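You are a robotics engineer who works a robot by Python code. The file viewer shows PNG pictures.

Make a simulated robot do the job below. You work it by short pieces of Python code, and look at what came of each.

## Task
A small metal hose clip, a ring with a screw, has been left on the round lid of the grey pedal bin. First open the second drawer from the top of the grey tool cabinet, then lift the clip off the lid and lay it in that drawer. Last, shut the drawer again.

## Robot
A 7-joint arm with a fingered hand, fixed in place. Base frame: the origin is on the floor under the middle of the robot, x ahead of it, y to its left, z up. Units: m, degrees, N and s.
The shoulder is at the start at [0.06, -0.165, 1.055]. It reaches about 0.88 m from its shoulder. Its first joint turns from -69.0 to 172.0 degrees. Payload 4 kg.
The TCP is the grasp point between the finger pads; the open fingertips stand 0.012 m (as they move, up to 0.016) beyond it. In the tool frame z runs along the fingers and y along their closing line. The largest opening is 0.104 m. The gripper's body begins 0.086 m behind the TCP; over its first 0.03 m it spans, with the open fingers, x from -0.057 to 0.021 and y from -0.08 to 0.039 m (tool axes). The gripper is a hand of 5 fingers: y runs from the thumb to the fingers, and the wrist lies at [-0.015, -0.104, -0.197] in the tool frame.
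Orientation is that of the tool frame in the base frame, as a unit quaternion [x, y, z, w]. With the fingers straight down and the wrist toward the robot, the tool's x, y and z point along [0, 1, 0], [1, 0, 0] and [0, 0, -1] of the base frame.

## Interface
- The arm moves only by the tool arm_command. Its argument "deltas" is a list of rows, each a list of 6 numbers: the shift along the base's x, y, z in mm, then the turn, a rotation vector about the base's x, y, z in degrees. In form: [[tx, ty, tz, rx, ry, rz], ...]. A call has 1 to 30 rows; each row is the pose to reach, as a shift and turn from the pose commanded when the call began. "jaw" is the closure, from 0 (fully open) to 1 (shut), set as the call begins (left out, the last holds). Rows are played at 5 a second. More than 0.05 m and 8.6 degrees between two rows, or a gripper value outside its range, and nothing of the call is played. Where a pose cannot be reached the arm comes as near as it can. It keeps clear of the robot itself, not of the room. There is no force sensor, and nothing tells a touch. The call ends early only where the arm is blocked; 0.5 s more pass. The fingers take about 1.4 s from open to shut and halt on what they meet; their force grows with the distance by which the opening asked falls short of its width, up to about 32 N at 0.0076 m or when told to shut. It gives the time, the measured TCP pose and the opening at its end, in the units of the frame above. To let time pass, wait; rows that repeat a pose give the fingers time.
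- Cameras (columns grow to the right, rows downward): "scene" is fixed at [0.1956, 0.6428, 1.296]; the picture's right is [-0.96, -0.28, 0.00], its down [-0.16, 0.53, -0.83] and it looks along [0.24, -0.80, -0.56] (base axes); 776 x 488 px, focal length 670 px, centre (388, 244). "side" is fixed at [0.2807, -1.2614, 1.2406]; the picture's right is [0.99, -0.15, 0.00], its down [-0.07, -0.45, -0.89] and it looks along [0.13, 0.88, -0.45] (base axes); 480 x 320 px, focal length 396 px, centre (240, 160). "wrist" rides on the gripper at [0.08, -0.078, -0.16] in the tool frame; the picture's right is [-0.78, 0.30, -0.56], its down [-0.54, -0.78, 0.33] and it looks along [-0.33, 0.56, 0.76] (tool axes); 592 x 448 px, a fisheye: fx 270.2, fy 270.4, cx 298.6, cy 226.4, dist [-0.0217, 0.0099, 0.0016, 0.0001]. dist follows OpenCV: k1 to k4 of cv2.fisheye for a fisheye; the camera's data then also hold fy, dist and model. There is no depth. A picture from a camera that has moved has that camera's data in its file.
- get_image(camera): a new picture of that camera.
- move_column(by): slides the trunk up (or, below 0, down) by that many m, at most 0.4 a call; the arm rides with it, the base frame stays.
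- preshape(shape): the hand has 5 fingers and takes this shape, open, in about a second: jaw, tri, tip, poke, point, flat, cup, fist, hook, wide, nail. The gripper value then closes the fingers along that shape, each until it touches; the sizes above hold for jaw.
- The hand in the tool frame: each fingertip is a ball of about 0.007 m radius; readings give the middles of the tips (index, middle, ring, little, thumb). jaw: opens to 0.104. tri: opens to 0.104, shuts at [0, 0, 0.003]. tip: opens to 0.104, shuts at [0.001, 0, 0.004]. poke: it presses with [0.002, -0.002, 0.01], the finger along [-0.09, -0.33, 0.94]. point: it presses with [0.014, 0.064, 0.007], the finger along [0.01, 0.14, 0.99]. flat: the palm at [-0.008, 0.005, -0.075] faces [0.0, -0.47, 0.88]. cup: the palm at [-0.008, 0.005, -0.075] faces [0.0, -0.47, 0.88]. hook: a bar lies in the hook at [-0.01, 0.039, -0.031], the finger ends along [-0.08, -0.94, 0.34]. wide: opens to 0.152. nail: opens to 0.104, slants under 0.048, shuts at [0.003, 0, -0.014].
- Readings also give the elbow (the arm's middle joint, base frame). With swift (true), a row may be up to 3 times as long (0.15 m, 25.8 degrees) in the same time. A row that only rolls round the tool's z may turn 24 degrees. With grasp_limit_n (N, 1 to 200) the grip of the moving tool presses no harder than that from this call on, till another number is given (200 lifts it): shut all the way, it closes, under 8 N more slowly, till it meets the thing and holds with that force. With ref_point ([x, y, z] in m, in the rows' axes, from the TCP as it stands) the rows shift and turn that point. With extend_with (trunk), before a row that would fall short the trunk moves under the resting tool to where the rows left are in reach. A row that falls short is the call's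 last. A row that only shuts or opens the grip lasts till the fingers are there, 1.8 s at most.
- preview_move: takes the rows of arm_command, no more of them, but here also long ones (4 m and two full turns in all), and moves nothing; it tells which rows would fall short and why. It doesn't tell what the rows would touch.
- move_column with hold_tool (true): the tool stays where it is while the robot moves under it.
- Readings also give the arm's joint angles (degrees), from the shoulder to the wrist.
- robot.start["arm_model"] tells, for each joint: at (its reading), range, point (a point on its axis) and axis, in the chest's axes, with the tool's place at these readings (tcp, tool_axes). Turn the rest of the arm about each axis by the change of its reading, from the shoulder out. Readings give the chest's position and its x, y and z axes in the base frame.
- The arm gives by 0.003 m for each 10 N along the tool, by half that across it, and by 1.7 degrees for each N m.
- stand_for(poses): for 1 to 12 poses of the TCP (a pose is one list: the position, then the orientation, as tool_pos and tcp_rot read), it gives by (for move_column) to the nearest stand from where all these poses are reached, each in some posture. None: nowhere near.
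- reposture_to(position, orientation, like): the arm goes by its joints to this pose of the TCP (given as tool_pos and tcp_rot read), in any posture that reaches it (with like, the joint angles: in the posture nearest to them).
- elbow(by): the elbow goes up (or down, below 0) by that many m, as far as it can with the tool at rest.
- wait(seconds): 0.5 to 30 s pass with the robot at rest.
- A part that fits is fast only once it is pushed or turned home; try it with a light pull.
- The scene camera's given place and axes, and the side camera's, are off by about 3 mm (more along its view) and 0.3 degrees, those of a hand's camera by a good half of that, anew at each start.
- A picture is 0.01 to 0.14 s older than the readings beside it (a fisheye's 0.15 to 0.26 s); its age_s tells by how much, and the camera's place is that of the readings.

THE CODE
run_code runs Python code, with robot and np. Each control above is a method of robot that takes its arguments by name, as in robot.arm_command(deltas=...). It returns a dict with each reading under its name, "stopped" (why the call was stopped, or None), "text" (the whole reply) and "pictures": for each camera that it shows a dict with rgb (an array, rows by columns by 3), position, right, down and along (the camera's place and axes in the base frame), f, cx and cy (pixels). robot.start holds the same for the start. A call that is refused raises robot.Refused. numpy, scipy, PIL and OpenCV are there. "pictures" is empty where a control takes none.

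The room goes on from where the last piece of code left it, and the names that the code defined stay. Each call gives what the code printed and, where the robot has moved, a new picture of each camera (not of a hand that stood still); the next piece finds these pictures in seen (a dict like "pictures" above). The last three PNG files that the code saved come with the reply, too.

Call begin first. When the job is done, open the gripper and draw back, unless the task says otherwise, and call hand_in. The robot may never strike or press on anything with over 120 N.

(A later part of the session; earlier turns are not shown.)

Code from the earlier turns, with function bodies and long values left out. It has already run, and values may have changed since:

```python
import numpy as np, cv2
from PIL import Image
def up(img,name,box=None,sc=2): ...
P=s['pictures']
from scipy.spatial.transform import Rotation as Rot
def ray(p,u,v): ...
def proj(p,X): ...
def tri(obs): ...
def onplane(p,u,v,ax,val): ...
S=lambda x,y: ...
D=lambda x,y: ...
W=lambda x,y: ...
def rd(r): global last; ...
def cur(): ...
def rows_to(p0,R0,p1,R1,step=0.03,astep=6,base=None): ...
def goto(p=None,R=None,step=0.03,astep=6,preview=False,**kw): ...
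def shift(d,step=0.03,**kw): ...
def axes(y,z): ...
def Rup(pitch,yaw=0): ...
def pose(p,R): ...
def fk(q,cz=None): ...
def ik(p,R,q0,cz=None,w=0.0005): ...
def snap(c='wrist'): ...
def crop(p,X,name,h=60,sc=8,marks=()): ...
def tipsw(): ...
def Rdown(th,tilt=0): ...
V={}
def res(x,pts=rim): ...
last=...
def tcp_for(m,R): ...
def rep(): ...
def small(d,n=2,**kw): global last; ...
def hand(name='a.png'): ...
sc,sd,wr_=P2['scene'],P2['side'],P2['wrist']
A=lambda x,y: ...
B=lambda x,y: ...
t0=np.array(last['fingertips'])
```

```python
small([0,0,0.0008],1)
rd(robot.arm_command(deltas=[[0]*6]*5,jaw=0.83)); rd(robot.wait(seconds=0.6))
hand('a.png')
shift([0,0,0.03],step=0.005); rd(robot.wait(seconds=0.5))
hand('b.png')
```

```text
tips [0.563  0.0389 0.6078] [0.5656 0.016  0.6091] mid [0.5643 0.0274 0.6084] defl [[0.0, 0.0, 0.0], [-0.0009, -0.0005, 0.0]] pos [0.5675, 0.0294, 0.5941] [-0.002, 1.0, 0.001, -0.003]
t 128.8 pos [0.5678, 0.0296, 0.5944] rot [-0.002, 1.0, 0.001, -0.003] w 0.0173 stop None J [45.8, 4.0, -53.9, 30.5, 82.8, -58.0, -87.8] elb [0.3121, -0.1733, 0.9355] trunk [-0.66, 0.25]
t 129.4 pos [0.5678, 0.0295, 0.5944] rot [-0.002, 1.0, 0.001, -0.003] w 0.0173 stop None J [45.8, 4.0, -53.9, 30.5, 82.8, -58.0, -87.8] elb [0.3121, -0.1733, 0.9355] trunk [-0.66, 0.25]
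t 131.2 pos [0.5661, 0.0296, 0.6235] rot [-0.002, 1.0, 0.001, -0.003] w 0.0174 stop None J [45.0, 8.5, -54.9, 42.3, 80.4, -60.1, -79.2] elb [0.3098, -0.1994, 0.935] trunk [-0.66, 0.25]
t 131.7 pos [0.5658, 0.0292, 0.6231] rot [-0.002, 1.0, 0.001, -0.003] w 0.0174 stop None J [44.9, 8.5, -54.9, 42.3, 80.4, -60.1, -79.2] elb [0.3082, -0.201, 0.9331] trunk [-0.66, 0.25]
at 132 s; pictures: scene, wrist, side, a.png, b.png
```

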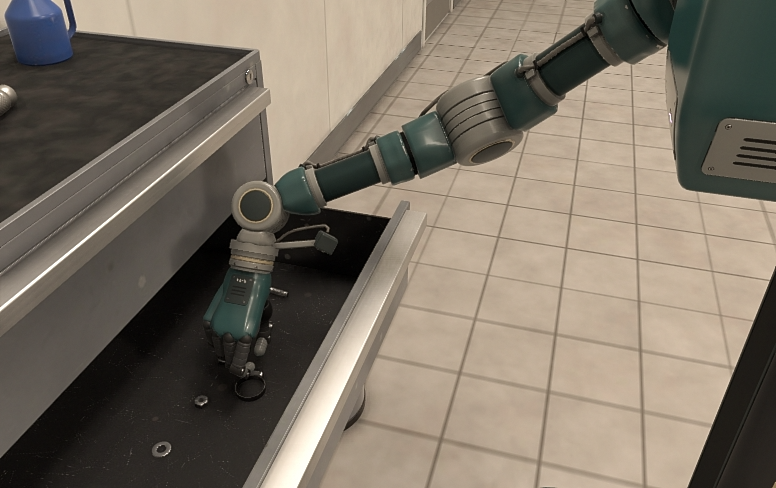

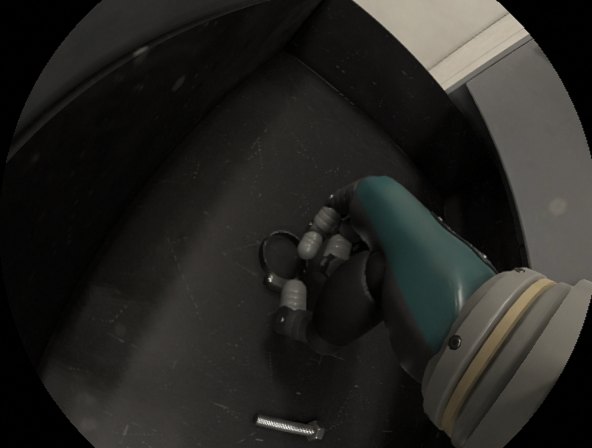

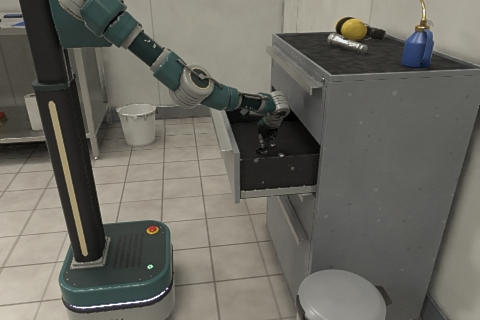

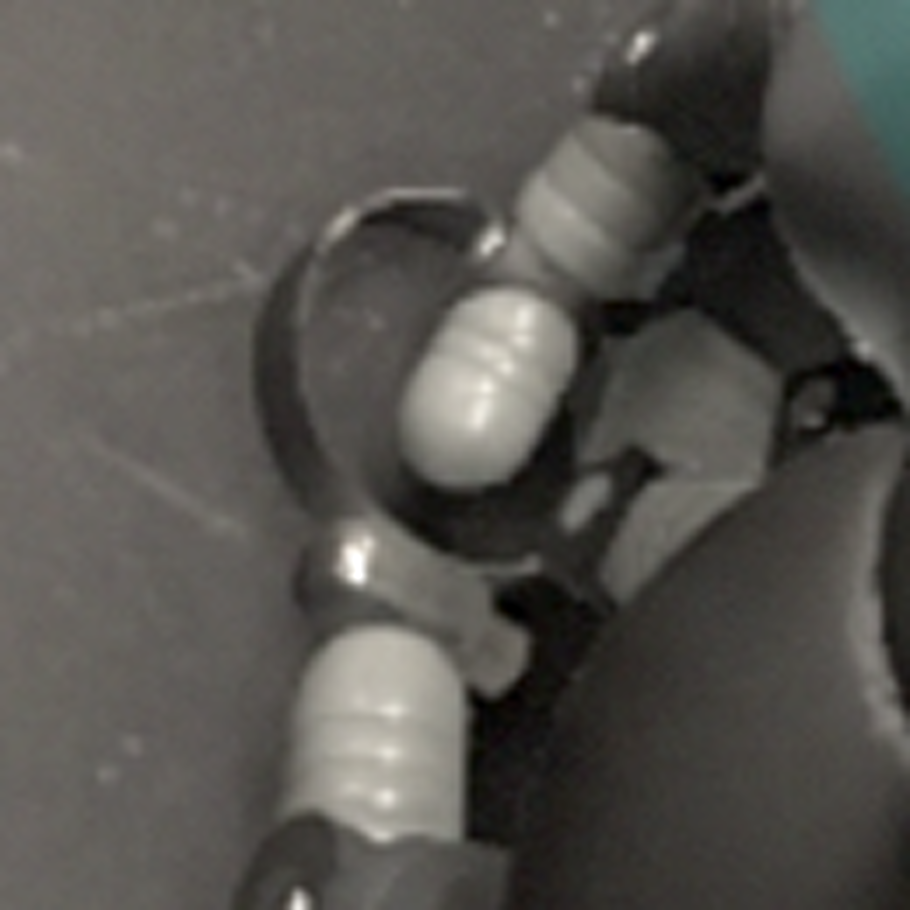

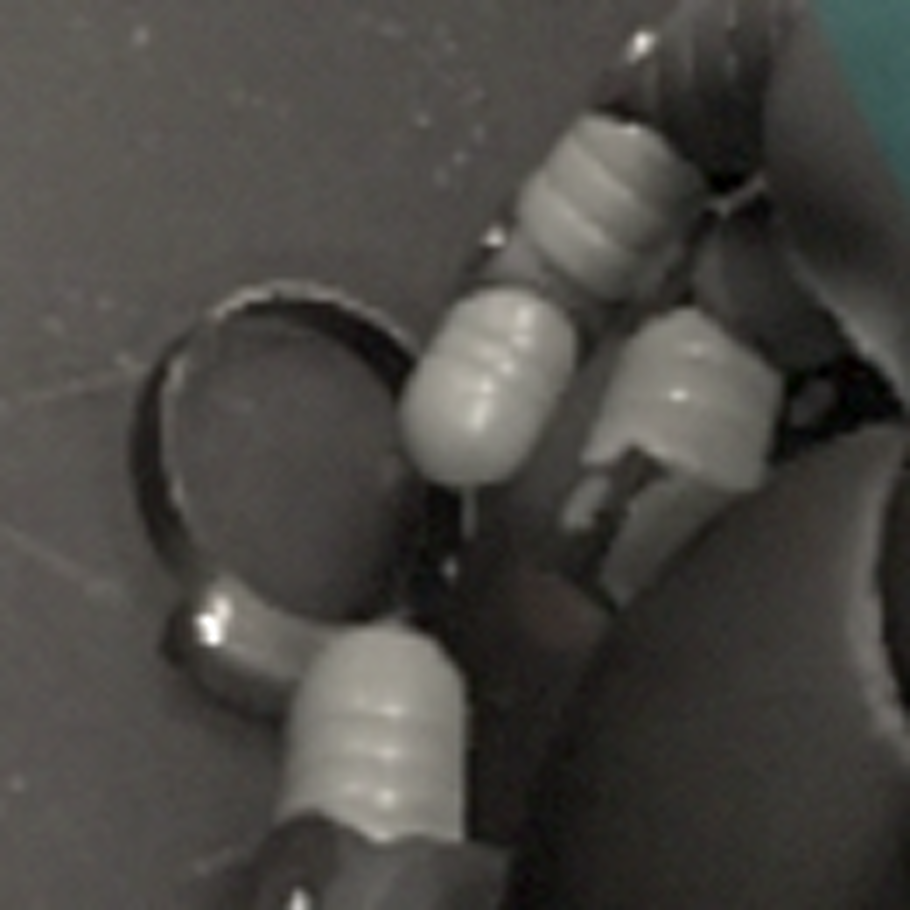

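```python
goto([0.535,0.03,0.68],Rdown(90),step=0.012)
goto([0.525,0.02,0.83],Rdown(90),step=0.025)
r=rd(robot.preshape(shape='fist'));print(r['fingertips'])
def Rpush(pitch,yaw):
    a=np.radians(pitch)
    return Rot.from_euler('z',yaw,degrees=True)*axes([np.sin(a),0,np.cos(a)],[np.cos(a),0,-np.sin(a)])
Rp=Rpush(45,15)
p0,R0=cur()
wp=[([0.42,-0.03,0.83],Rdown(60)),([0.315,-0.03,0.82],Rdown(45)),([0.315,-0.02,0.70],Rpush(70,30)),([0.33,0.0,0.635],Rp),([0.5,0,0.635],Rp),([0.69,0,0.635],Rp)]
rows=[[float(x) for x in [*((np.array(p)-p0)*1000),*np.degrees((R*R0.inv()).as_rotvec())]] for p,R in wp]
print(robot.preview_move(deltas=rows)['text'])
q=np.array(last['joint angles'])
for p,R in wp:
    q,e=ik(np.array(p),R,q); pp=fk(q)[2]; print(p,q.round(0),round(e,3),pp[3].round(2),pp[5].round(2))
```

```text
t 133.9 pos [0.5365, 0.0301, 0.6813] rot [0.002, 1.0, 0.001, -0.002] w 0.0174 stop None J [43.1, 18.5, -57.8, 66.9, 77.2, -62.3, -61.6] elb [0.2921, -0.2589, 0.9355] trunk [-0.66, 0.25]
t 135.8 pos [0.5261, 0.0202, 0.8304] rot [-0.002, 1.0, -0.001, 0.003] w 0.0174 stop None J [50.8, 26.2, -54.7, 87.7, 79.1, -74.2, -44.7] elb [0.3072, -0.299, 0.9777] trunk [-0.66, 0.25]
t 137.4 pos [0.5262, 0.0202, 0.8304] rot [-0.003, 1.0, -0.001, 0.003] w 0.0 stop None J [50.8, 26.2, -54.7, 87.7, 79.1, -74.2, -44.7] elb [0.3072, -0.299, 0.9777] trunk [-0.66, 0.25]
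[[0.0066, -0.0064, -0.0534], [-0.0098, -0.0089, -0.0518], [-0.0246, -0.0107, -0.0572], [-0.0369, -0.0104, -0.0632], [0.0204, 0.0209, -0.0184]]
every row is in reach
fingertips at the last pose, as now bent (base frame): [[0.646, -0.006, 0.668], [0.65, -0.021, 0.665], [0.649, -0.037, 0.668], [0.648, -0.05, 0.671], [0.685, 0.019, 0.663]]
[0.42, -0.03, 0.83] [ 28.  41. -44. 123.  53. -71.  -3.] 0.0 [ 0.2  -0.38  0.94] [ 0.38 -0.13  1.03]
[0.315, -0.03, 0.82] [  8.  43. -43. 144.  27. -77.  20.] 0.0 [ 0.12 -0.39  0.91] [ 0.25 -0.11  1.02]
[0.315, -0.02, 0.7] [-28.  30. -32. 125. -11. -31.  22.] 0.0 [-0.06 -0.32  0.89] [ 0.18 -0.12  0.85]
[0.33, 0.0, 0.635] [-37.  -3. -13.  94. -11.  23.  -1.] 0.0 [-0.12 -0.14  0.88] [ 0.13 -0.07  0.7 ]
[0.5, 0, 0.635] [-12.  -3. -13.  80.  -9.  12.   3.] 0.0 [ 0.01 -0.14  0.83] [ 0.3  -0.07  0.7 ]
[0.69, 0, 0.635] [ 24.  -5. -12.  38.  -7.  20.   6.] 0.0 [ 0.22 -0.13  0.87] [ 0.49 -0.07  0.7 ]
at 137 s; pictures: scene, wrist, side
```

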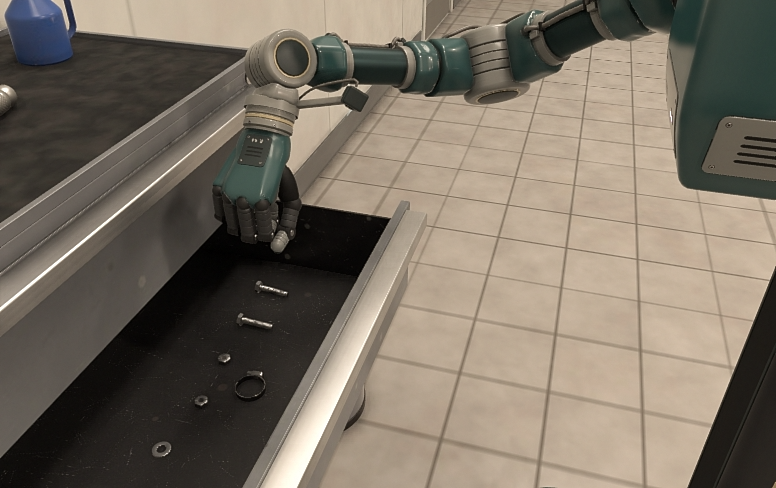

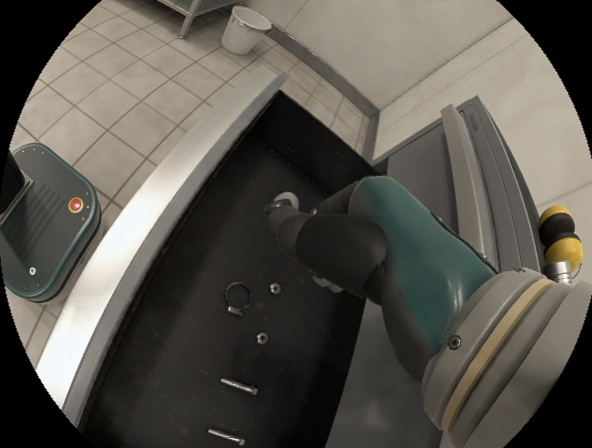

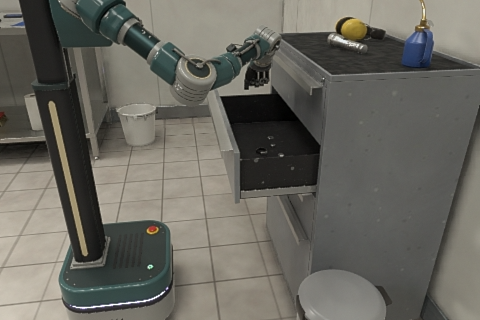

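```python
Rp=Rpush(50,12)
p0,R0=cur()
wp=[([0.48,-0.22,0.83],Rdown(45)),([0.42,-0.42,0.80],Rdown(10)),([0.34,-0.42,0.64],Rp),([0.335,-0.2,0.63],Rp),([0.335,0.0,0.63],Rp),([0.69,0,0.63],Rp)]
rows=[[float(x) for x in [*((np.array(p)-p0)*1000),*np.degrees((R*R0.inv()).as_rotvec())]] for p,R in wp]
t=robot.preview_move(deltas=rows)['text'];print(t)
if t.startswith('every'):
    for p,R in wp[:3]: goto(p,R,step=0.025,astep=5)
    print(fk(last['joint angles'])[2].round(3))
```

```text
would fall short: row 5, 6 (row 5: the arm would meet the robot's body; short by 0.074 m and 0.0 degrees; another posture of the arm reaches the last pose; with extend_with the robot looks for a place from which the rows are in reach)
fingertips at the last pose, as now bent (base frame): [[0.649, -0.003, 0.667], [0.652, -0.018, 0.664], [0.65, -0.034, 0.667], [0.648, -0.047, 0.671], [0.688, 0.02, 0.657]]
at 137 s; pictures: scene, wrist, side
```

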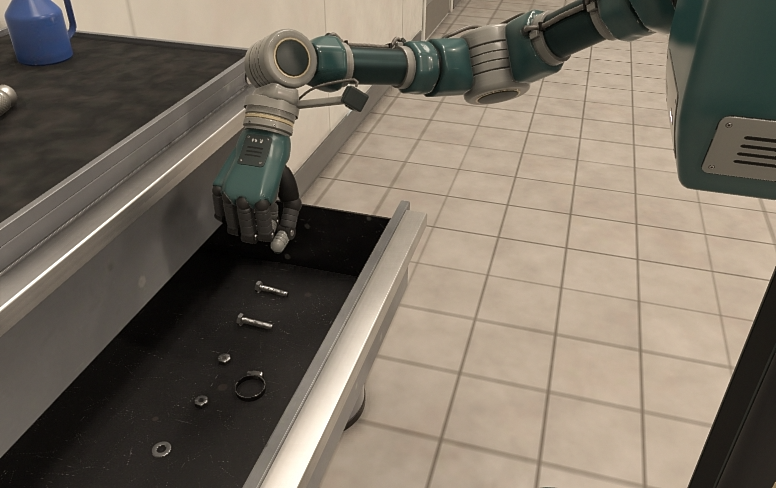

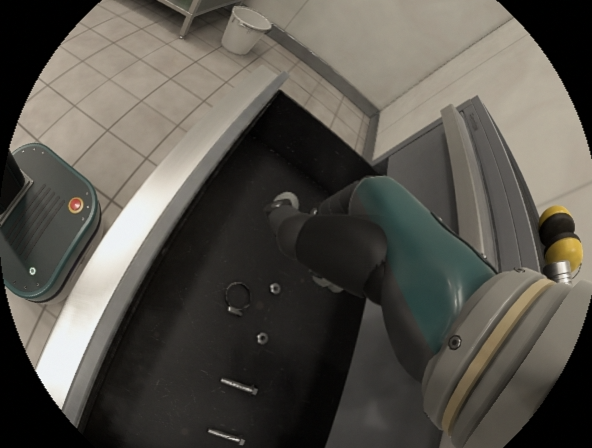

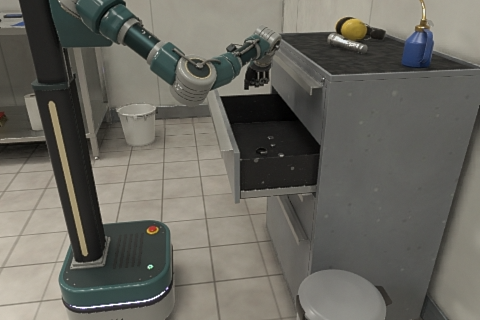

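```python
for p,R in wp[:3]: goto(p,R,step=0.025,astep=5)
rd(robot.move_column(by=-0.1,hold_tool=True))
print(fk(last['joint angles'])[2].round(3))
p0,R0=cur()
for y in (0,-0.05,-0.1):
    w=[([0.335,-0.2,0.63],Rp),([0.335,y,0.63],Rp),([0.5,y,0.63],Rp),([0.68,y,0.63],Rp)]
    rows=[[float(x) for x in [*((np.array(p)-p0)*1000),*np.degrees((R*R0.inv()).as_rotvec())]] for p,R in w]
    print(y,robot.preview_move(deltas=rows)['text'])
```

```text
t 139.9 pos [0.4795, -0.2199, 0.8299] rot [0.383, 0.924, 0.002, -0.001] w 0.0961 stop None J [26.2, 65.4, -37.5, 111.6, 73.9, -53.7, -12.6] elb [0.1424, -0.4645, 1.0367] trunk [-0.66, 0.25]
t 142.8 pos [0.4193, -0.4189, 0.7987] rot [0.644, 0.765, -0.003, -0.001] w 0.0961 stop None J [4.8, 97.2, -42.3, 108.7, 67.3, -16.7, 22.6] elb [0.0701, -0.5045, 1.192] trunk [-0.66, 0.25]
t 146.9 pos [0.3477, -0.4198, 0.6598] rot [0.601, 0.739, 0.229, 0.198] w 0.0961 stop None J [41.5, 75.0, -125.6, 85.0, -89.6, -65.4, 172.1] elb [0.1186, -0.4884, 1.0803] trunk [-0.66, 0.25]
t 148.9 pos [0.3475, -0.4192, 0.6622] rot [0.601, 0.739, 0.229, 0.198] w 0.0961 stop None J [52.1, 94.0, -122.8, 103.5, -97.6, -51.2, 170.7] elb [0.0487, -0.5032, 1.0639] trunk [-0.56, 0.35]
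[[ 0.058 -0.095  1.068]
 [ 0.058 -0.165  1.068]
 [ 0.053 -0.267  1.072]
 [ 0.046 -0.506  1.063]
 [ 0.081 -0.507  0.965]
 [ 0.154 -0.469  0.763]
 [ 0.205 -0.459  0.746]]
0 every row is in reach
fingertips at the last pose, as now bent (base frame): [[0.639, -0.003, 0.669], [0.641, -0.019, 0.668], [0.639, -0.035, 0.669], [0.639, -0.047, 0.672], [0.678, 0.02, 0.654]]
-0.05 every row is in reach
fingertips at the last pose, as now bent (base frame): [[0.639, -0.053, 0.669], [0.641, -0.069, 0.668], [0.639, -0.085, 0.669], [0.639, -0.097, 0.672], [0.678, -0.03, 0.654]]
-0.1 every row is in reach
fingertips at the last pose, as now bent (base frame): [[0.639, -0.103, 0.669], [0.641, -0.119, 0.668], [0.639, -0.135, 0.669], [0.639, -0.147, 0.672], [0.678, -0.08, 0.654]]
at 149 s; pictures: scene, wrist, side
```

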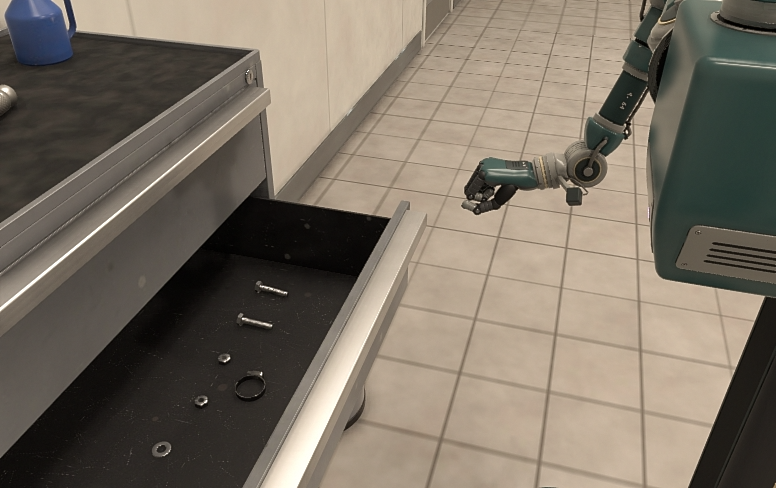

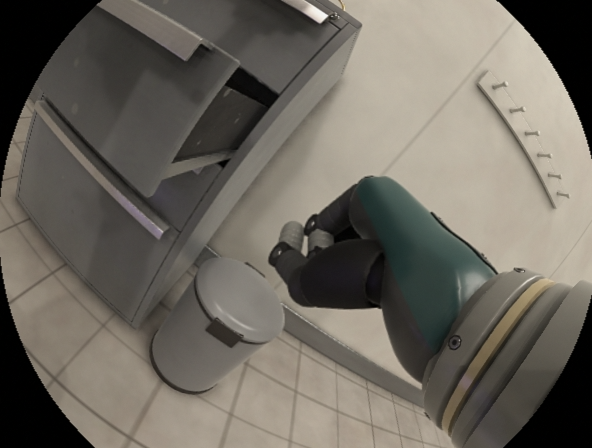

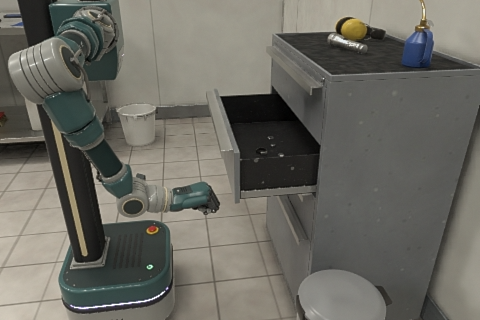

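```python
print(last['fingertips'])
q0=np.array(last['joint angles'])
for seed in ([52,94,-122,103,82,51,-9],[-10,60,-50,110,10,30,30],[10,70,-80,105,60,40,0]):
    q,e=ik(np.array([0.34,-0.45,0.66]),Rp,np.array(seed,float)); print(q.round(0),e)
    for t in np.linspace(0,1,7):
        a,b,pp=fk(q0+(q-q0)*t); print('  ',a.round(2),'elb',pp[3].round(2),'wr',pp[5].round(2))
```

```text
[[0.0064, -0.005, -0.0579], [-0.0105, -0.0073, -0.0576], [-0.0245, -0.0094, -0.0616], [-0.0372, -0.01, -0.0661], [0.0195, 0.0172, -0.0187]]
[  50.   91. -125.   94.   78.   61.   -0.] 9.049198578598649e-08
   [ 0.35 -0.42  0.66] elb [ 0.05 -0.51  1.06] wr [ 0.15 -0.47  0.76]
   [ 0.29 -0.49  0.59] elb [ 0.05 -0.51  1.06] wr [ 0.15 -0.48  0.76]
   [ 0.21 -0.49  0.54] elb [ 0.05 -0.51  1.06] wr [ 0.15 -0.48  0.76]
   [ 0.17 -0.44  0.54] elb [ 0.05 -0.51  1.06] wr [ 0.15 -0.49  0.75]
   [ 0.2  -0.38  0.56] elb [ 0.05 -0.51  1.06] wr [ 0.15 -0.49  0.75]
   [ 0.27 -0.38  0.61] elb [ 0.06 -0.51  1.06] wr [ 0.14 -0.5   0.75]
   [ 0.34 -0.45  0.66] elb [ 0.06 -0.51  1.05] wr [ 0.14 -0.51  0.74]
[-16.  91. -60.  94.  79.  63.  -0.] 3.456064732185489e-07
   [ 0.35 -0.42  0.66] elb [ 0.05 -0.51  1.06] wr [ 0.15 -0.47  0.76]
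   [ 0.29 -0.49  0.59] elb [ 0.05 -0.51  1.06] wr [ 0.15 -0.48  0.76]
   [ 0.21 -0.49  0.54] elb [ 0.06 -0.51  1.06] wr [ 0.15 -0.48  0.76]
   [ 0.17 -0.44  0.54] elb [ 0.06 -0.51  1.06] wr [ 0.15 -0.49  0.76]
   [ 0.19 -0.38  0.56] elb [ 0.06 -0.51  1.06] wr [ 0.15 -0.5   0.75]
   [ 0.27 -0.38  0.61] elb [ 0.06 -0.51  1.06] wr [ 0.14 -0.5   0.75]
   [ 0.34 -0.45  0.66] elb [ 0.07 -0.51  1.06] wr [ 0.14 -0.51  0.74]
[  8.  91. -83.  94.  79.  62.  -0.] 8.290338849123176e-08
   [ 0.35 -0.42  0.66] elb [ 0.05 -0.51  1.06] wr [ 0.15 -0.47  0.76]
   [ 0.29 -0.49  0.59] elb [ 0.05 -0.51  1.06] wr [ 0.15 -0.48  0.76]
   [ 0.21 -0.49  0.54] elb [ 0.05 -0.51  1.06] wr [ 0.15 -0.48  0.76]
   [ 0.17 -0.44  0.54] elb [ 0.06 -0.51  1.06] wr [ 0.15 -0.49  0.75]
   [ 0.19 -0.38  0.56] elb [ 0.06 -0.51  1.06] wr [ 0.15 -0.5   0.75]
   [ 0.27 -0.38  0.61] elb [ 0.06 -0.51  1.06] wr [ 0.14 -0.5   0.75]
   [ 0.34 -0.45  0.66] elb [ 0.06 -0.51  1.05] wr [ 0.14 -0.51  0.74]
at 149 s; pictures: none, as the robot has not moved
```

```python
rd(robot.reposture_to(position=[0.34,-0.45,0.66],orientation=[float(x) for x in Rp.as_quat()],like=[-10,88,-64,94,79,62,0]))
p0,R0=cur()
for y in (0,-0.05,-0.1):
    w=[([0.335,-0.35,0.63],Rp),([0.335,y,0.63],Rp),([0.5,y,0.63],Rp),([0.68,y,0.63],Rp)]
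    rows=[[float(x) for x in [*((np.array(p)-p0)*1000),*np.degrees((R*R0.inv()).as_rotvec())]] for p,R in w]
    print(y,robot.preview_move(deltas=rows)['text'])
```

```text
t 153.8 pos [0.3405, -0.451, 0.6603] rot [0.591, 0.73, 0.268, 0.214] w 0.0961 stop None J [45.8, 89.8, -122.3, 93.3, 78.6, 63.3, -0.7] elb [0.0643, -0.5067, 1.0568] trunk [-0.56, 0.35]
0 every row is in reach
fingertips at the last pose, as now bent (base frame): [[0.638, -0.001, 0.671], [0.64, -0.017, 0.67], [0.638, -0.033, 0.671], [0.638, -0.045, 0.674], [0.677, 0.021, 0.656]]
-0.05 every row is in reach
fingertips at the last pose, as now bent (base frame): [[0.638, -0.051, 0.671], [0.64, -0.067, 0.67], [0.638, -0.083, 0.671], [0.638, -0.095, 0.674], [0.677, -0.029, 0.656]]
-0.1 every row is in reach
fingertips at the last pose, as now bent (base frame): [[0.638, -0.101, 0.671], [0.64, -0.117, 0.67], [0.638, -0.133, 0.671], [0.638, -0.145, 0.674], [0.677, -0.079, 0.656]]
at 154 s; pictures: scene, wrist, side
```

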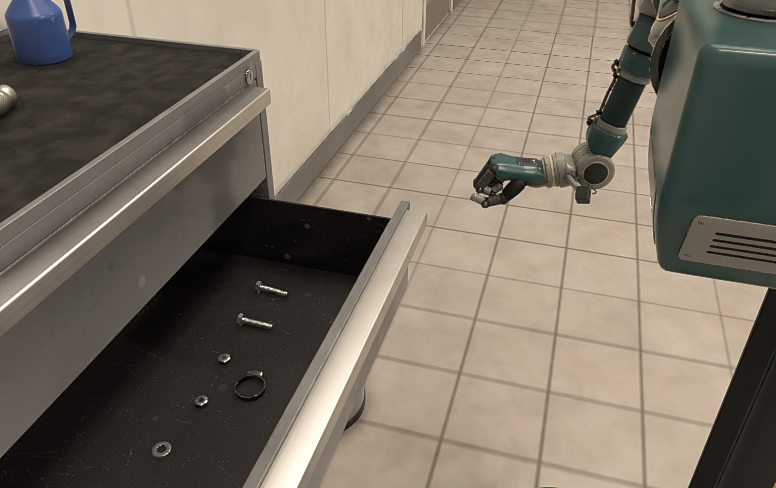

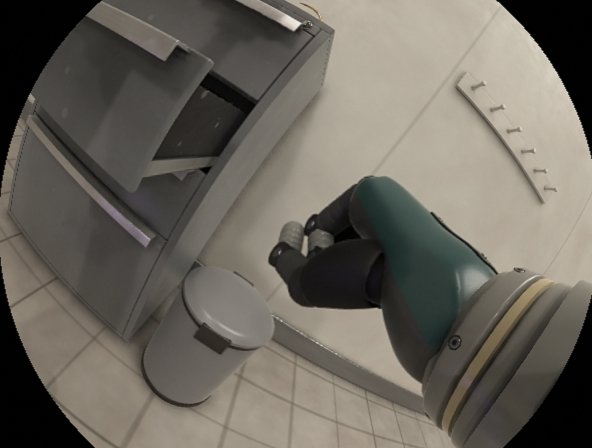

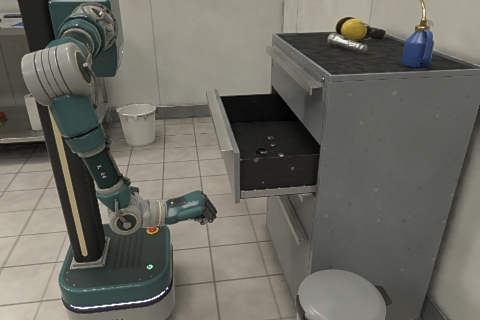

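```python
goto([0.335,-0.35,0.63],Rp,step=0.025)
goto([0.34,-0.04,0.63],Rp,step=0.025); rd(robot.wait(seconds=0.5))
print(fk(last['joint angles'])[2].round(3))
sc=snap('scene'); p,R=cur()
crop(sc,p,'a.png',h=90,sc=5,marks=[p,p+[0,0,0.1],p+[0,0,0.05]])
```

```text
t 155.1 pos [0.334, -0.3486, 0.6295] rot [0.591, 0.732, 0.263, 0.215] w 0.0961 stop None J [40.4, 81.6, -121.8, 103.9, 90.8, 66.6, -21.3] elb [0.0955, -0.4974, 1.0218] trunk [-0.572, 0.338]
t 158.3 pos [0.3407, -0.0422, 0.6309] rot [0.591, 0.73, 0.266, 0.218] w 0.0961 stop None J [33.4, 42.5, -115.0, 117.6, 118.6, 85.8, -68.8] elb [0.1988, -0.3791, 0.8521] trunk [-0.572, 0.338]
t 158.8 pos [0.3408, -0.0423, 0.631] rot [0.591, 0.73, 0.266, 0.217] w 0.0961 stop None J [33.4, 42.5, -115.0, 117.7, 118.5, 85.7, -68.7] elb [0.1988, -0.3791, 0.8521] trunk [-0.572, 0.338]
[[ 0.059 -0.094  1.075]
 [ 0.059 -0.164  1.075]
 [ 0.101 -0.233  1.013]
 [ 0.197 -0.38   0.852]
 [ 0.184 -0.293  0.796]
 [ 0.14  -0.096  0.714]
 [ 0.192 -0.085  0.702]]
a.png origin 336 269 scale 5
at 159 s; pictures: scene, wrist, side, a.png
```

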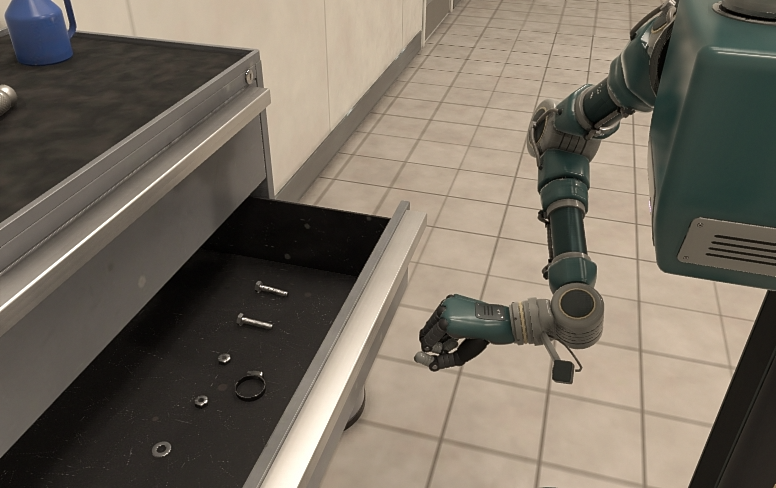

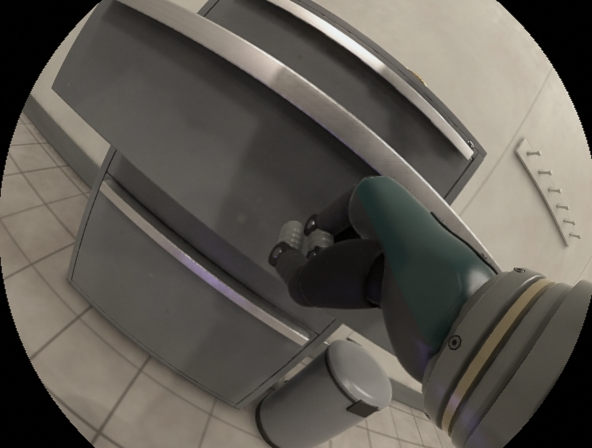

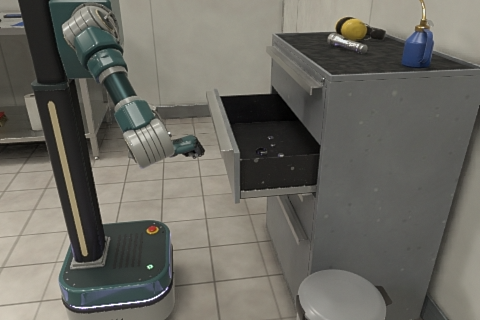

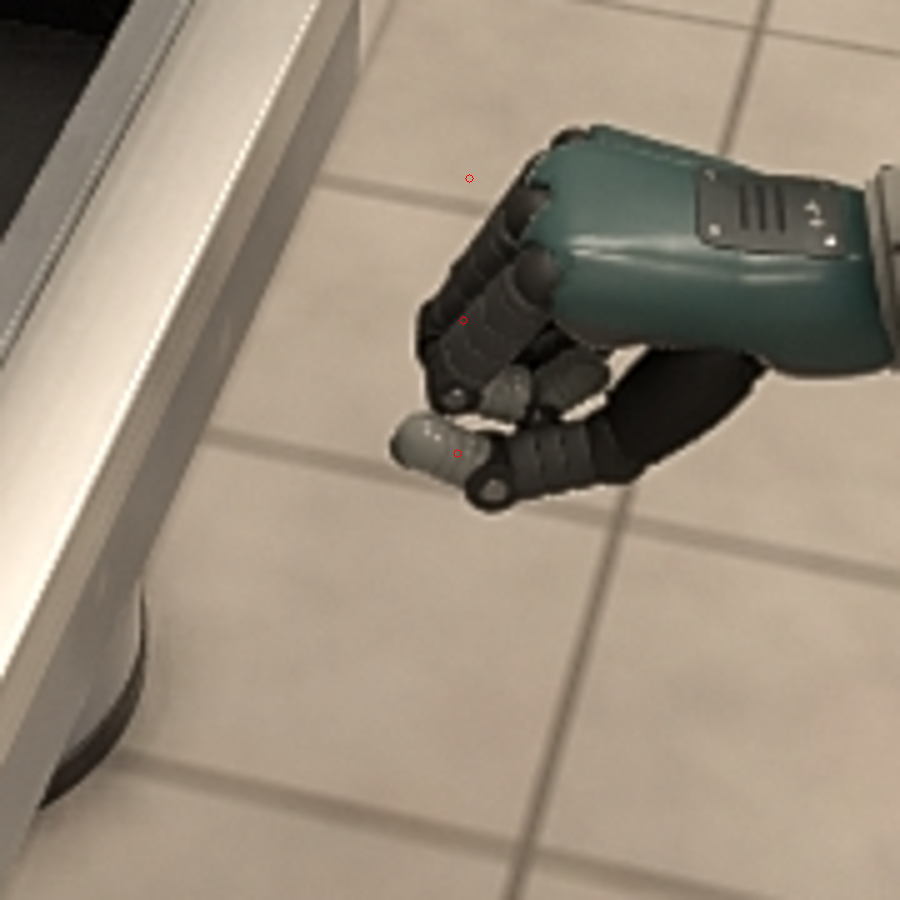

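```python
t0=np.array(last['fingertips'])
shift([0.055,0,0],step=0.012)
shift([0.04,0,0],step=0.004)
shift([0.18,0,0],step=0.007); rd(robot.wait(seconds=0.5))
print((np.array(last['fingertips'])-t0).round(4))
sc=snap('scene')
up(sc['rgb'],'a.png',(230,160,340,240),9); up(P['scene']['rgb'],'b.png',(230,160,340,240),9)
```

```text
t 160.7 pos [0.3961, -0.0394, 0.63] rot [0.591, 0.73, 0.266, 0.217] w 0.0961 stop None J [38.2, 42.0, -111.6, 114.0, 124.3, 79.7, -67.2] elb [0.2179, -0.3774, 0.8613] trunk [-0.572, 0.338]
t 163.2 pos [0.4344, -0.0407, 0.6297] rot [0.592, 0.729, 0.266, 0.217] w 0.0961 stop None J [41.3, 41.2, -109.8, 110.6, 127.9, 75.7, -65.7] elb [0.234, -0.3757, 0.8706] trunk [-0.572, 0.338]
t 168.9 pos [0.615, -0.0402, 0.6294] rot [0.592, 0.729, 0.267, 0.216] w 0.0961 stop None J [52.5, 32.7, -102.5, 85.6, 138.1, 53.7, -59.5] elb [0.2897, -0.329, 0.8931] trunk [-0.572, 0.338]
t 169.4 pos [0.6151, -0.0402, 0.6294] rot [0.592, 0.729, 0.267, 0.216] w 0.0961 stop None J [52.5, 32.7, -102.5, 85.6, 138.2, 53.7, -59.6] elb [0.2897, -0.329, 0.8931] trunk [-0.572, 0.338]
[[ 0.      0.      0.    ]
 [ 0.0012  0.0003  0.    ]
 [ 0.      0.      0.    ]
 [ 0.      0.      0.    ]
 [-0.0003  0.0013 -0.0003]]
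at 169 s; pictures: scene, wrist, side, a.png, b.png
```

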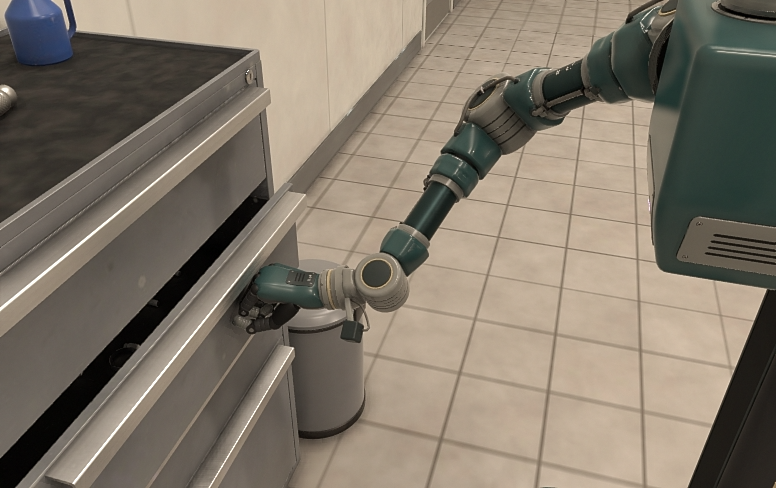

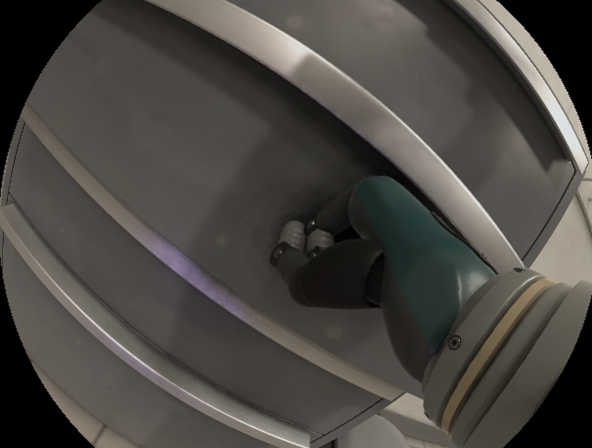

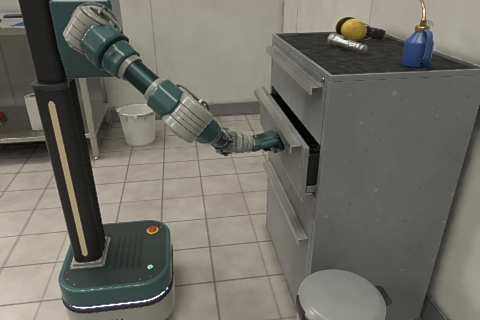

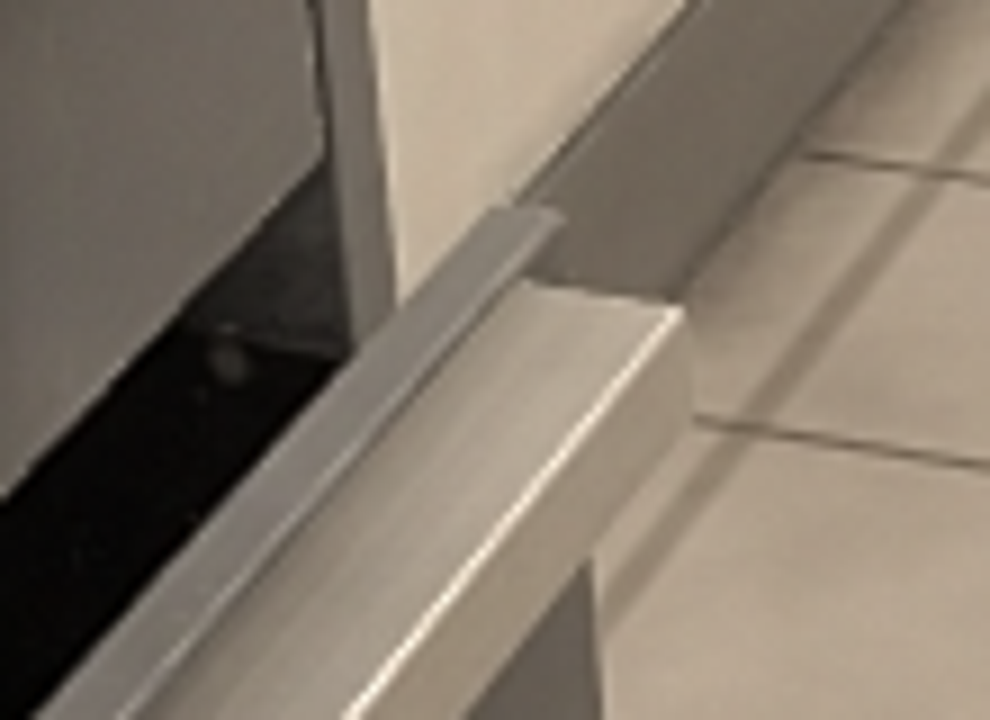

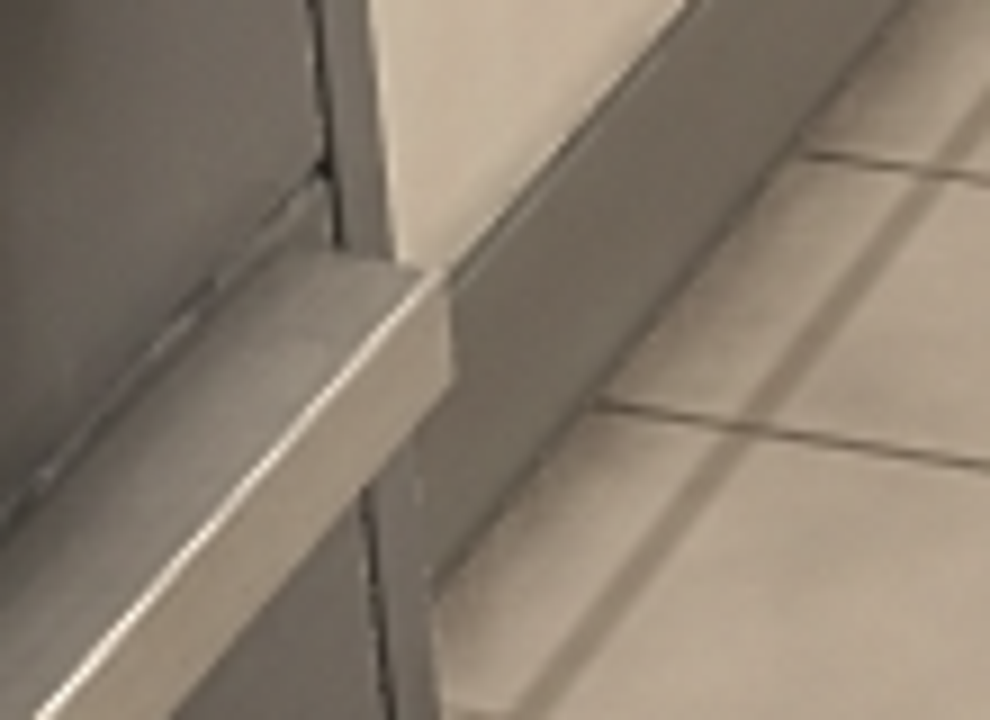

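```python
a=onplane(sc,230+680/9,160+308/9,2,0.752); b=onplane(sc,230+440/9,160+272/9,2,0.752); gap=b[0]-a[0]; print(a,b,gap)
def lipx(img):
    # column of the highlight on handle 2's edge, averaged over rows
    out=[]
    g=img.astype(float).sum(2)
    for v in range(196,236,3):
        uc=279-(v-190)*0.88
        u0=int(uc-6);seg=g[v,u0:u0+14];i=int(np.argmax(seg[1:-1]))+1
        w=seg[i-1:i+2]-seg[i-1:i+2].min()+1e-6; out.append(u0+i+(w[2]-w[0])/w.sum())
    return np.mean(out)
ref=lipx(P['scene']['rgb'])
shift([gap-0.005,0,0],step=0.004); rd(robot.wait(seconds=0.5))
print('px from shut',lipx(snap('scene')['rgb'])-ref)
for i in range(4):
    small([0.0025,0,0],1); last=robot.wait(seconds=0.5)
    d=lipx(snap('scene')['rgb'])-ref; print('px from shut',d,last['tool_pos'],(np.array(last['fingertips'])-t0).round(4).tolist())
    if d<0.15: break
up(snap('scene')['rgb'],'a.png',(230,160,340,240),9)
```

```text
[ 0.5969 -0.2371  0.752 ] [ 0.6443 -0.237   0.752 ] 0.0474
t 171.9 pos [0.6589, -0.0408, 0.6308] rot [0.593, 0.728, 0.265, 0.217] w 0.0961 stop None J [54.9, 29.3, -101.9, 77.2, 139.1, 48.1, -57.1] elb [0.3113, -0.3124, 0.8968] trunk [-0.572, 0.338]
t 172.4 pos [0.6587, -0.0406, 0.6309] rot [0.593, 0.728, 0.265, 0.217] w 0.0961 stop None J [54.9, 29.3, -101.9, 77.3, 139.2, 48.1, -57.2] elb [0.3113, -0.3124, 0.8968] trunk [-0.572, 0.338]
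px from shut 0.4112987335820719
  tips [ 0.6175 -0.0439  0.6715] [ 0.6571 -0.0227  0.6568] mid [ 0.6373 -0.0333  0.6642] defl [[0.0, 0.0, 0.0], [-0.0003, 0.0013, -0.0003]] pos [0.6591, -0.0419, 0.6304] [0.593, 0.728, 0.265, 0.217]
px from shut 0.41872138008105253 [0.6592, -0.042, 0.6302] [[0.0, 0.0, 0.0], [0.0008, 0.0001, 0.0006], [0.0, 0.0, 0.0], [0.0, 0.0, 0.0], [-0.0003, 0.0013, -0.0003]]
  tips [ 0.6197 -0.043   0.6714] [ 0.6592 -0.0218  0.6567] mid [ 0.6395 -0.0324  0.664 ] defl [[0.0, 0.0, 0.0], [-0.0003, 0.0013, -0.0003]] pos [0.6612, -0.041, 0.6303] [0.593, 0.729, 0.265, 0.217]
px from shut 0.4035130925626902 [0.6612, -0.0411, 0.6302] [[0.0, 0.0, 0.0], [0.0008, 0.0001, 0.0006], [0.0, 0.0, 0.0], [0.0, 0.0, 0.0], [-0.0003, 0.0013, -0.0003]]
  tips [ 0.6213 -0.0437  0.67  ] [ 0.66   -0.0213  0.6564] mid [ 0.6406 -0.0325  0.6632] defl [[0.0, 0.0, 0.0], [0.001, 0.0014, -0.0015]] pos [0.663, -0.0417, 0.629] [0.593, 0.728, 0.266, 0.218]
px from shut 0.06620017669175127 [0.663, -0.0417, 0.629] [[0.0, 0.0, 0.0], [0.001, 0.0002, -0.0005], [0.0, 0.0, 0.0], [0.0, 0.0, 0.0], [0.001, 0.0014, -0.0015]]
at 176 s; pictures: scene, wrist, side, a.png
```

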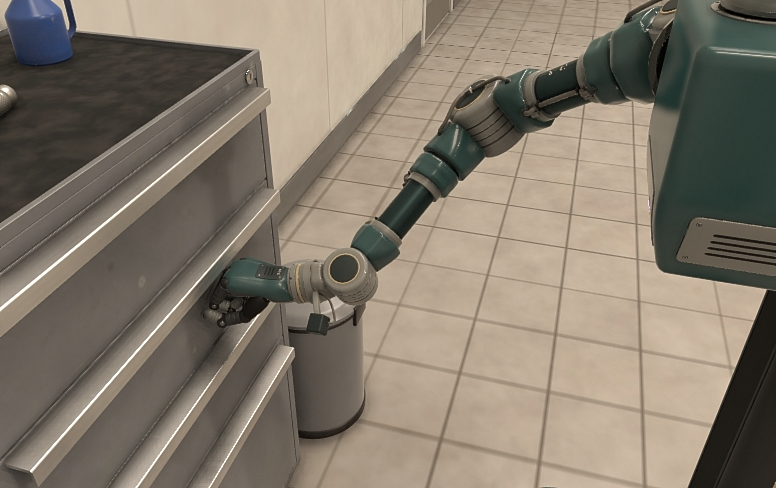

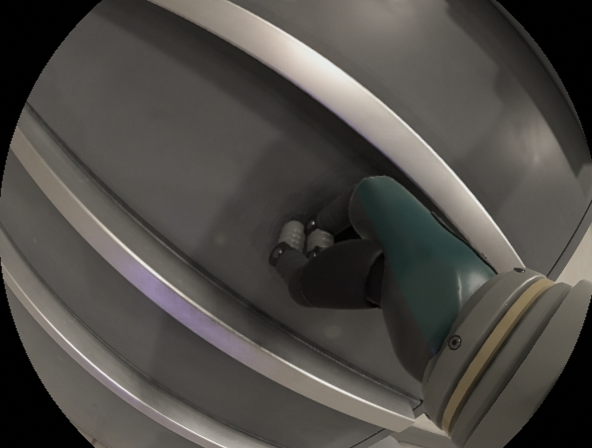

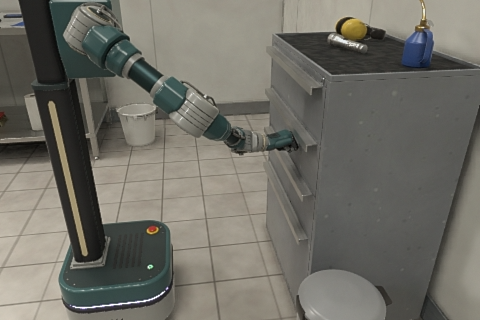

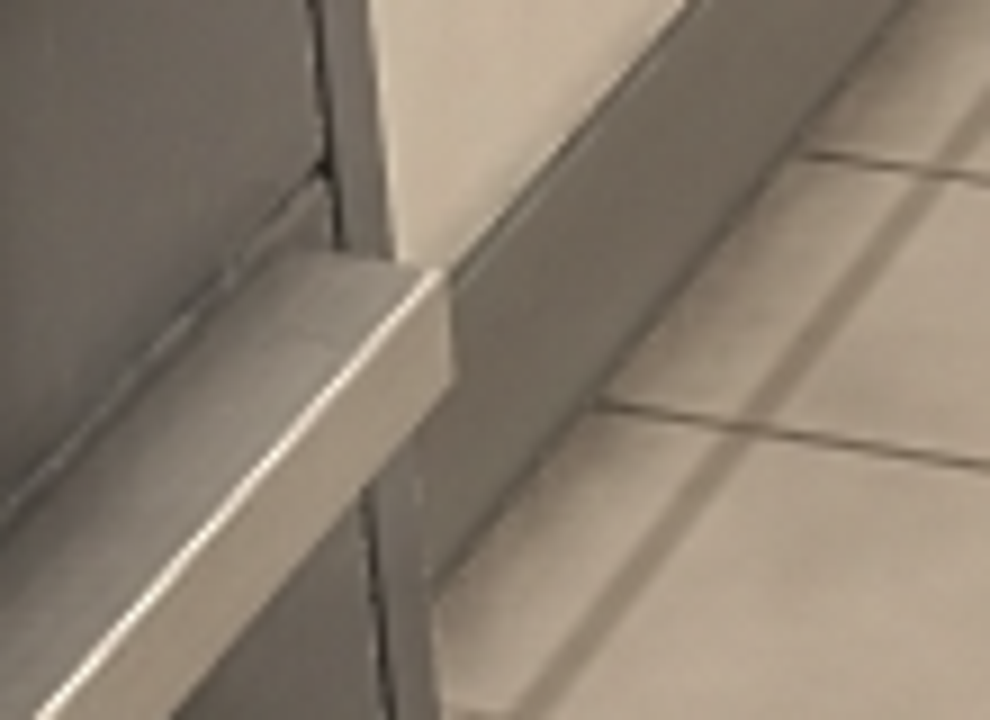

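```python
shift([-0.04,0,0],step=0.008)
shift([-0.14,0,0],step=0.025)
goto([0.45,-0.22,0.72],Rp,step=0.025)
rd(robot.preshape(shape='jaw'))
rd(robot.arm_command(deltas=[[0]*6]*2,jaw=0.0,grasp_limit_n=200)); rd(robot.wait(seconds=2))
sc=snap('scene'); sd=snap('side')
print('px from shut',lipx(sc['rgb'])-ref)
Image.fromarray(np.hstack([P['scene']['rgb'][:,:420],sc['rgb'][:,:420]])).resize((1260,732)).save('a.png')
Image.fromarray(np.hstack([P['side']['rgb'][:,240:],sd['rgb'][:,240:]])).resize((1200,800)).save('b.png')
```

```text
t 177.9 pos [0.6244, -0.0398, 0.6283] rot [0.594, 0.728, 0.265, 0.216] w 0.0961 stop None J [53.6, 31.8, -103.1, 83.8, 139.0, 52.7, -58.9] elb [0.2977, -0.3252, 0.8965] trunk [-0.572, 0.338]
t 179.6 pos [0.4854, -0.0403, 0.6293] rot [0.594, 0.728, 0.265, 0.216] w 0.0961 stop None J [45.4, 39.6, -107.6, 105.3, 132.4, 69.9, -64.3] elb [0.2528, -0.3641, 0.8813] trunk [-0.572, 0.338]
t 181.7 pos [0.4491, -0.223, 0.7224] rot [0.589, 0.732, 0.267, 0.214] w 0.0961 stop None J [51.6, 77.1, -108.2, 123.5, 120.7, 52.0, -52.6] elb [0.1286, -0.4911, 1.0135] trunk [-0.572, 0.338]
t 182.6 pos [0.4511, -0.2204, 0.7208] rot [0.59, 0.731, 0.266, 0.215] w 0.0963 stop None J [51.6, 77.0, -108.2, 123.4, 120.8, 52.1, -52.6] elb [0.1316, -0.4927, 1.0132] trunk [-0.572, 0.338]
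t 183.3 pos [0.4511, -0.2206, 0.7209] rot [0.59, 0.731, 0.266, 0.215] w 0.0954 stop None J [51.6, 77.0, -108.2, 123.4, 120.8, 52.2, -52.6] elb [0.1316, -0.4927, 1.0132] trunk [-0.572, 0.338]
t 185.5 pos [0.4511, -0.2206, 0.7209] rot [0.59, 0.731, 0.266, 0.215] w 0.0954 stop None J [51.6, 77.0, -108.2, 123.4, 120.8, 52.2, -52.6] elb [0.1316, -0.4927, 1.0132] trunk [-0.572, 0.338]
px from shut 0.06289416688323968
at 186 s; pictures: scene, wrist, side, a.png, b.png
```

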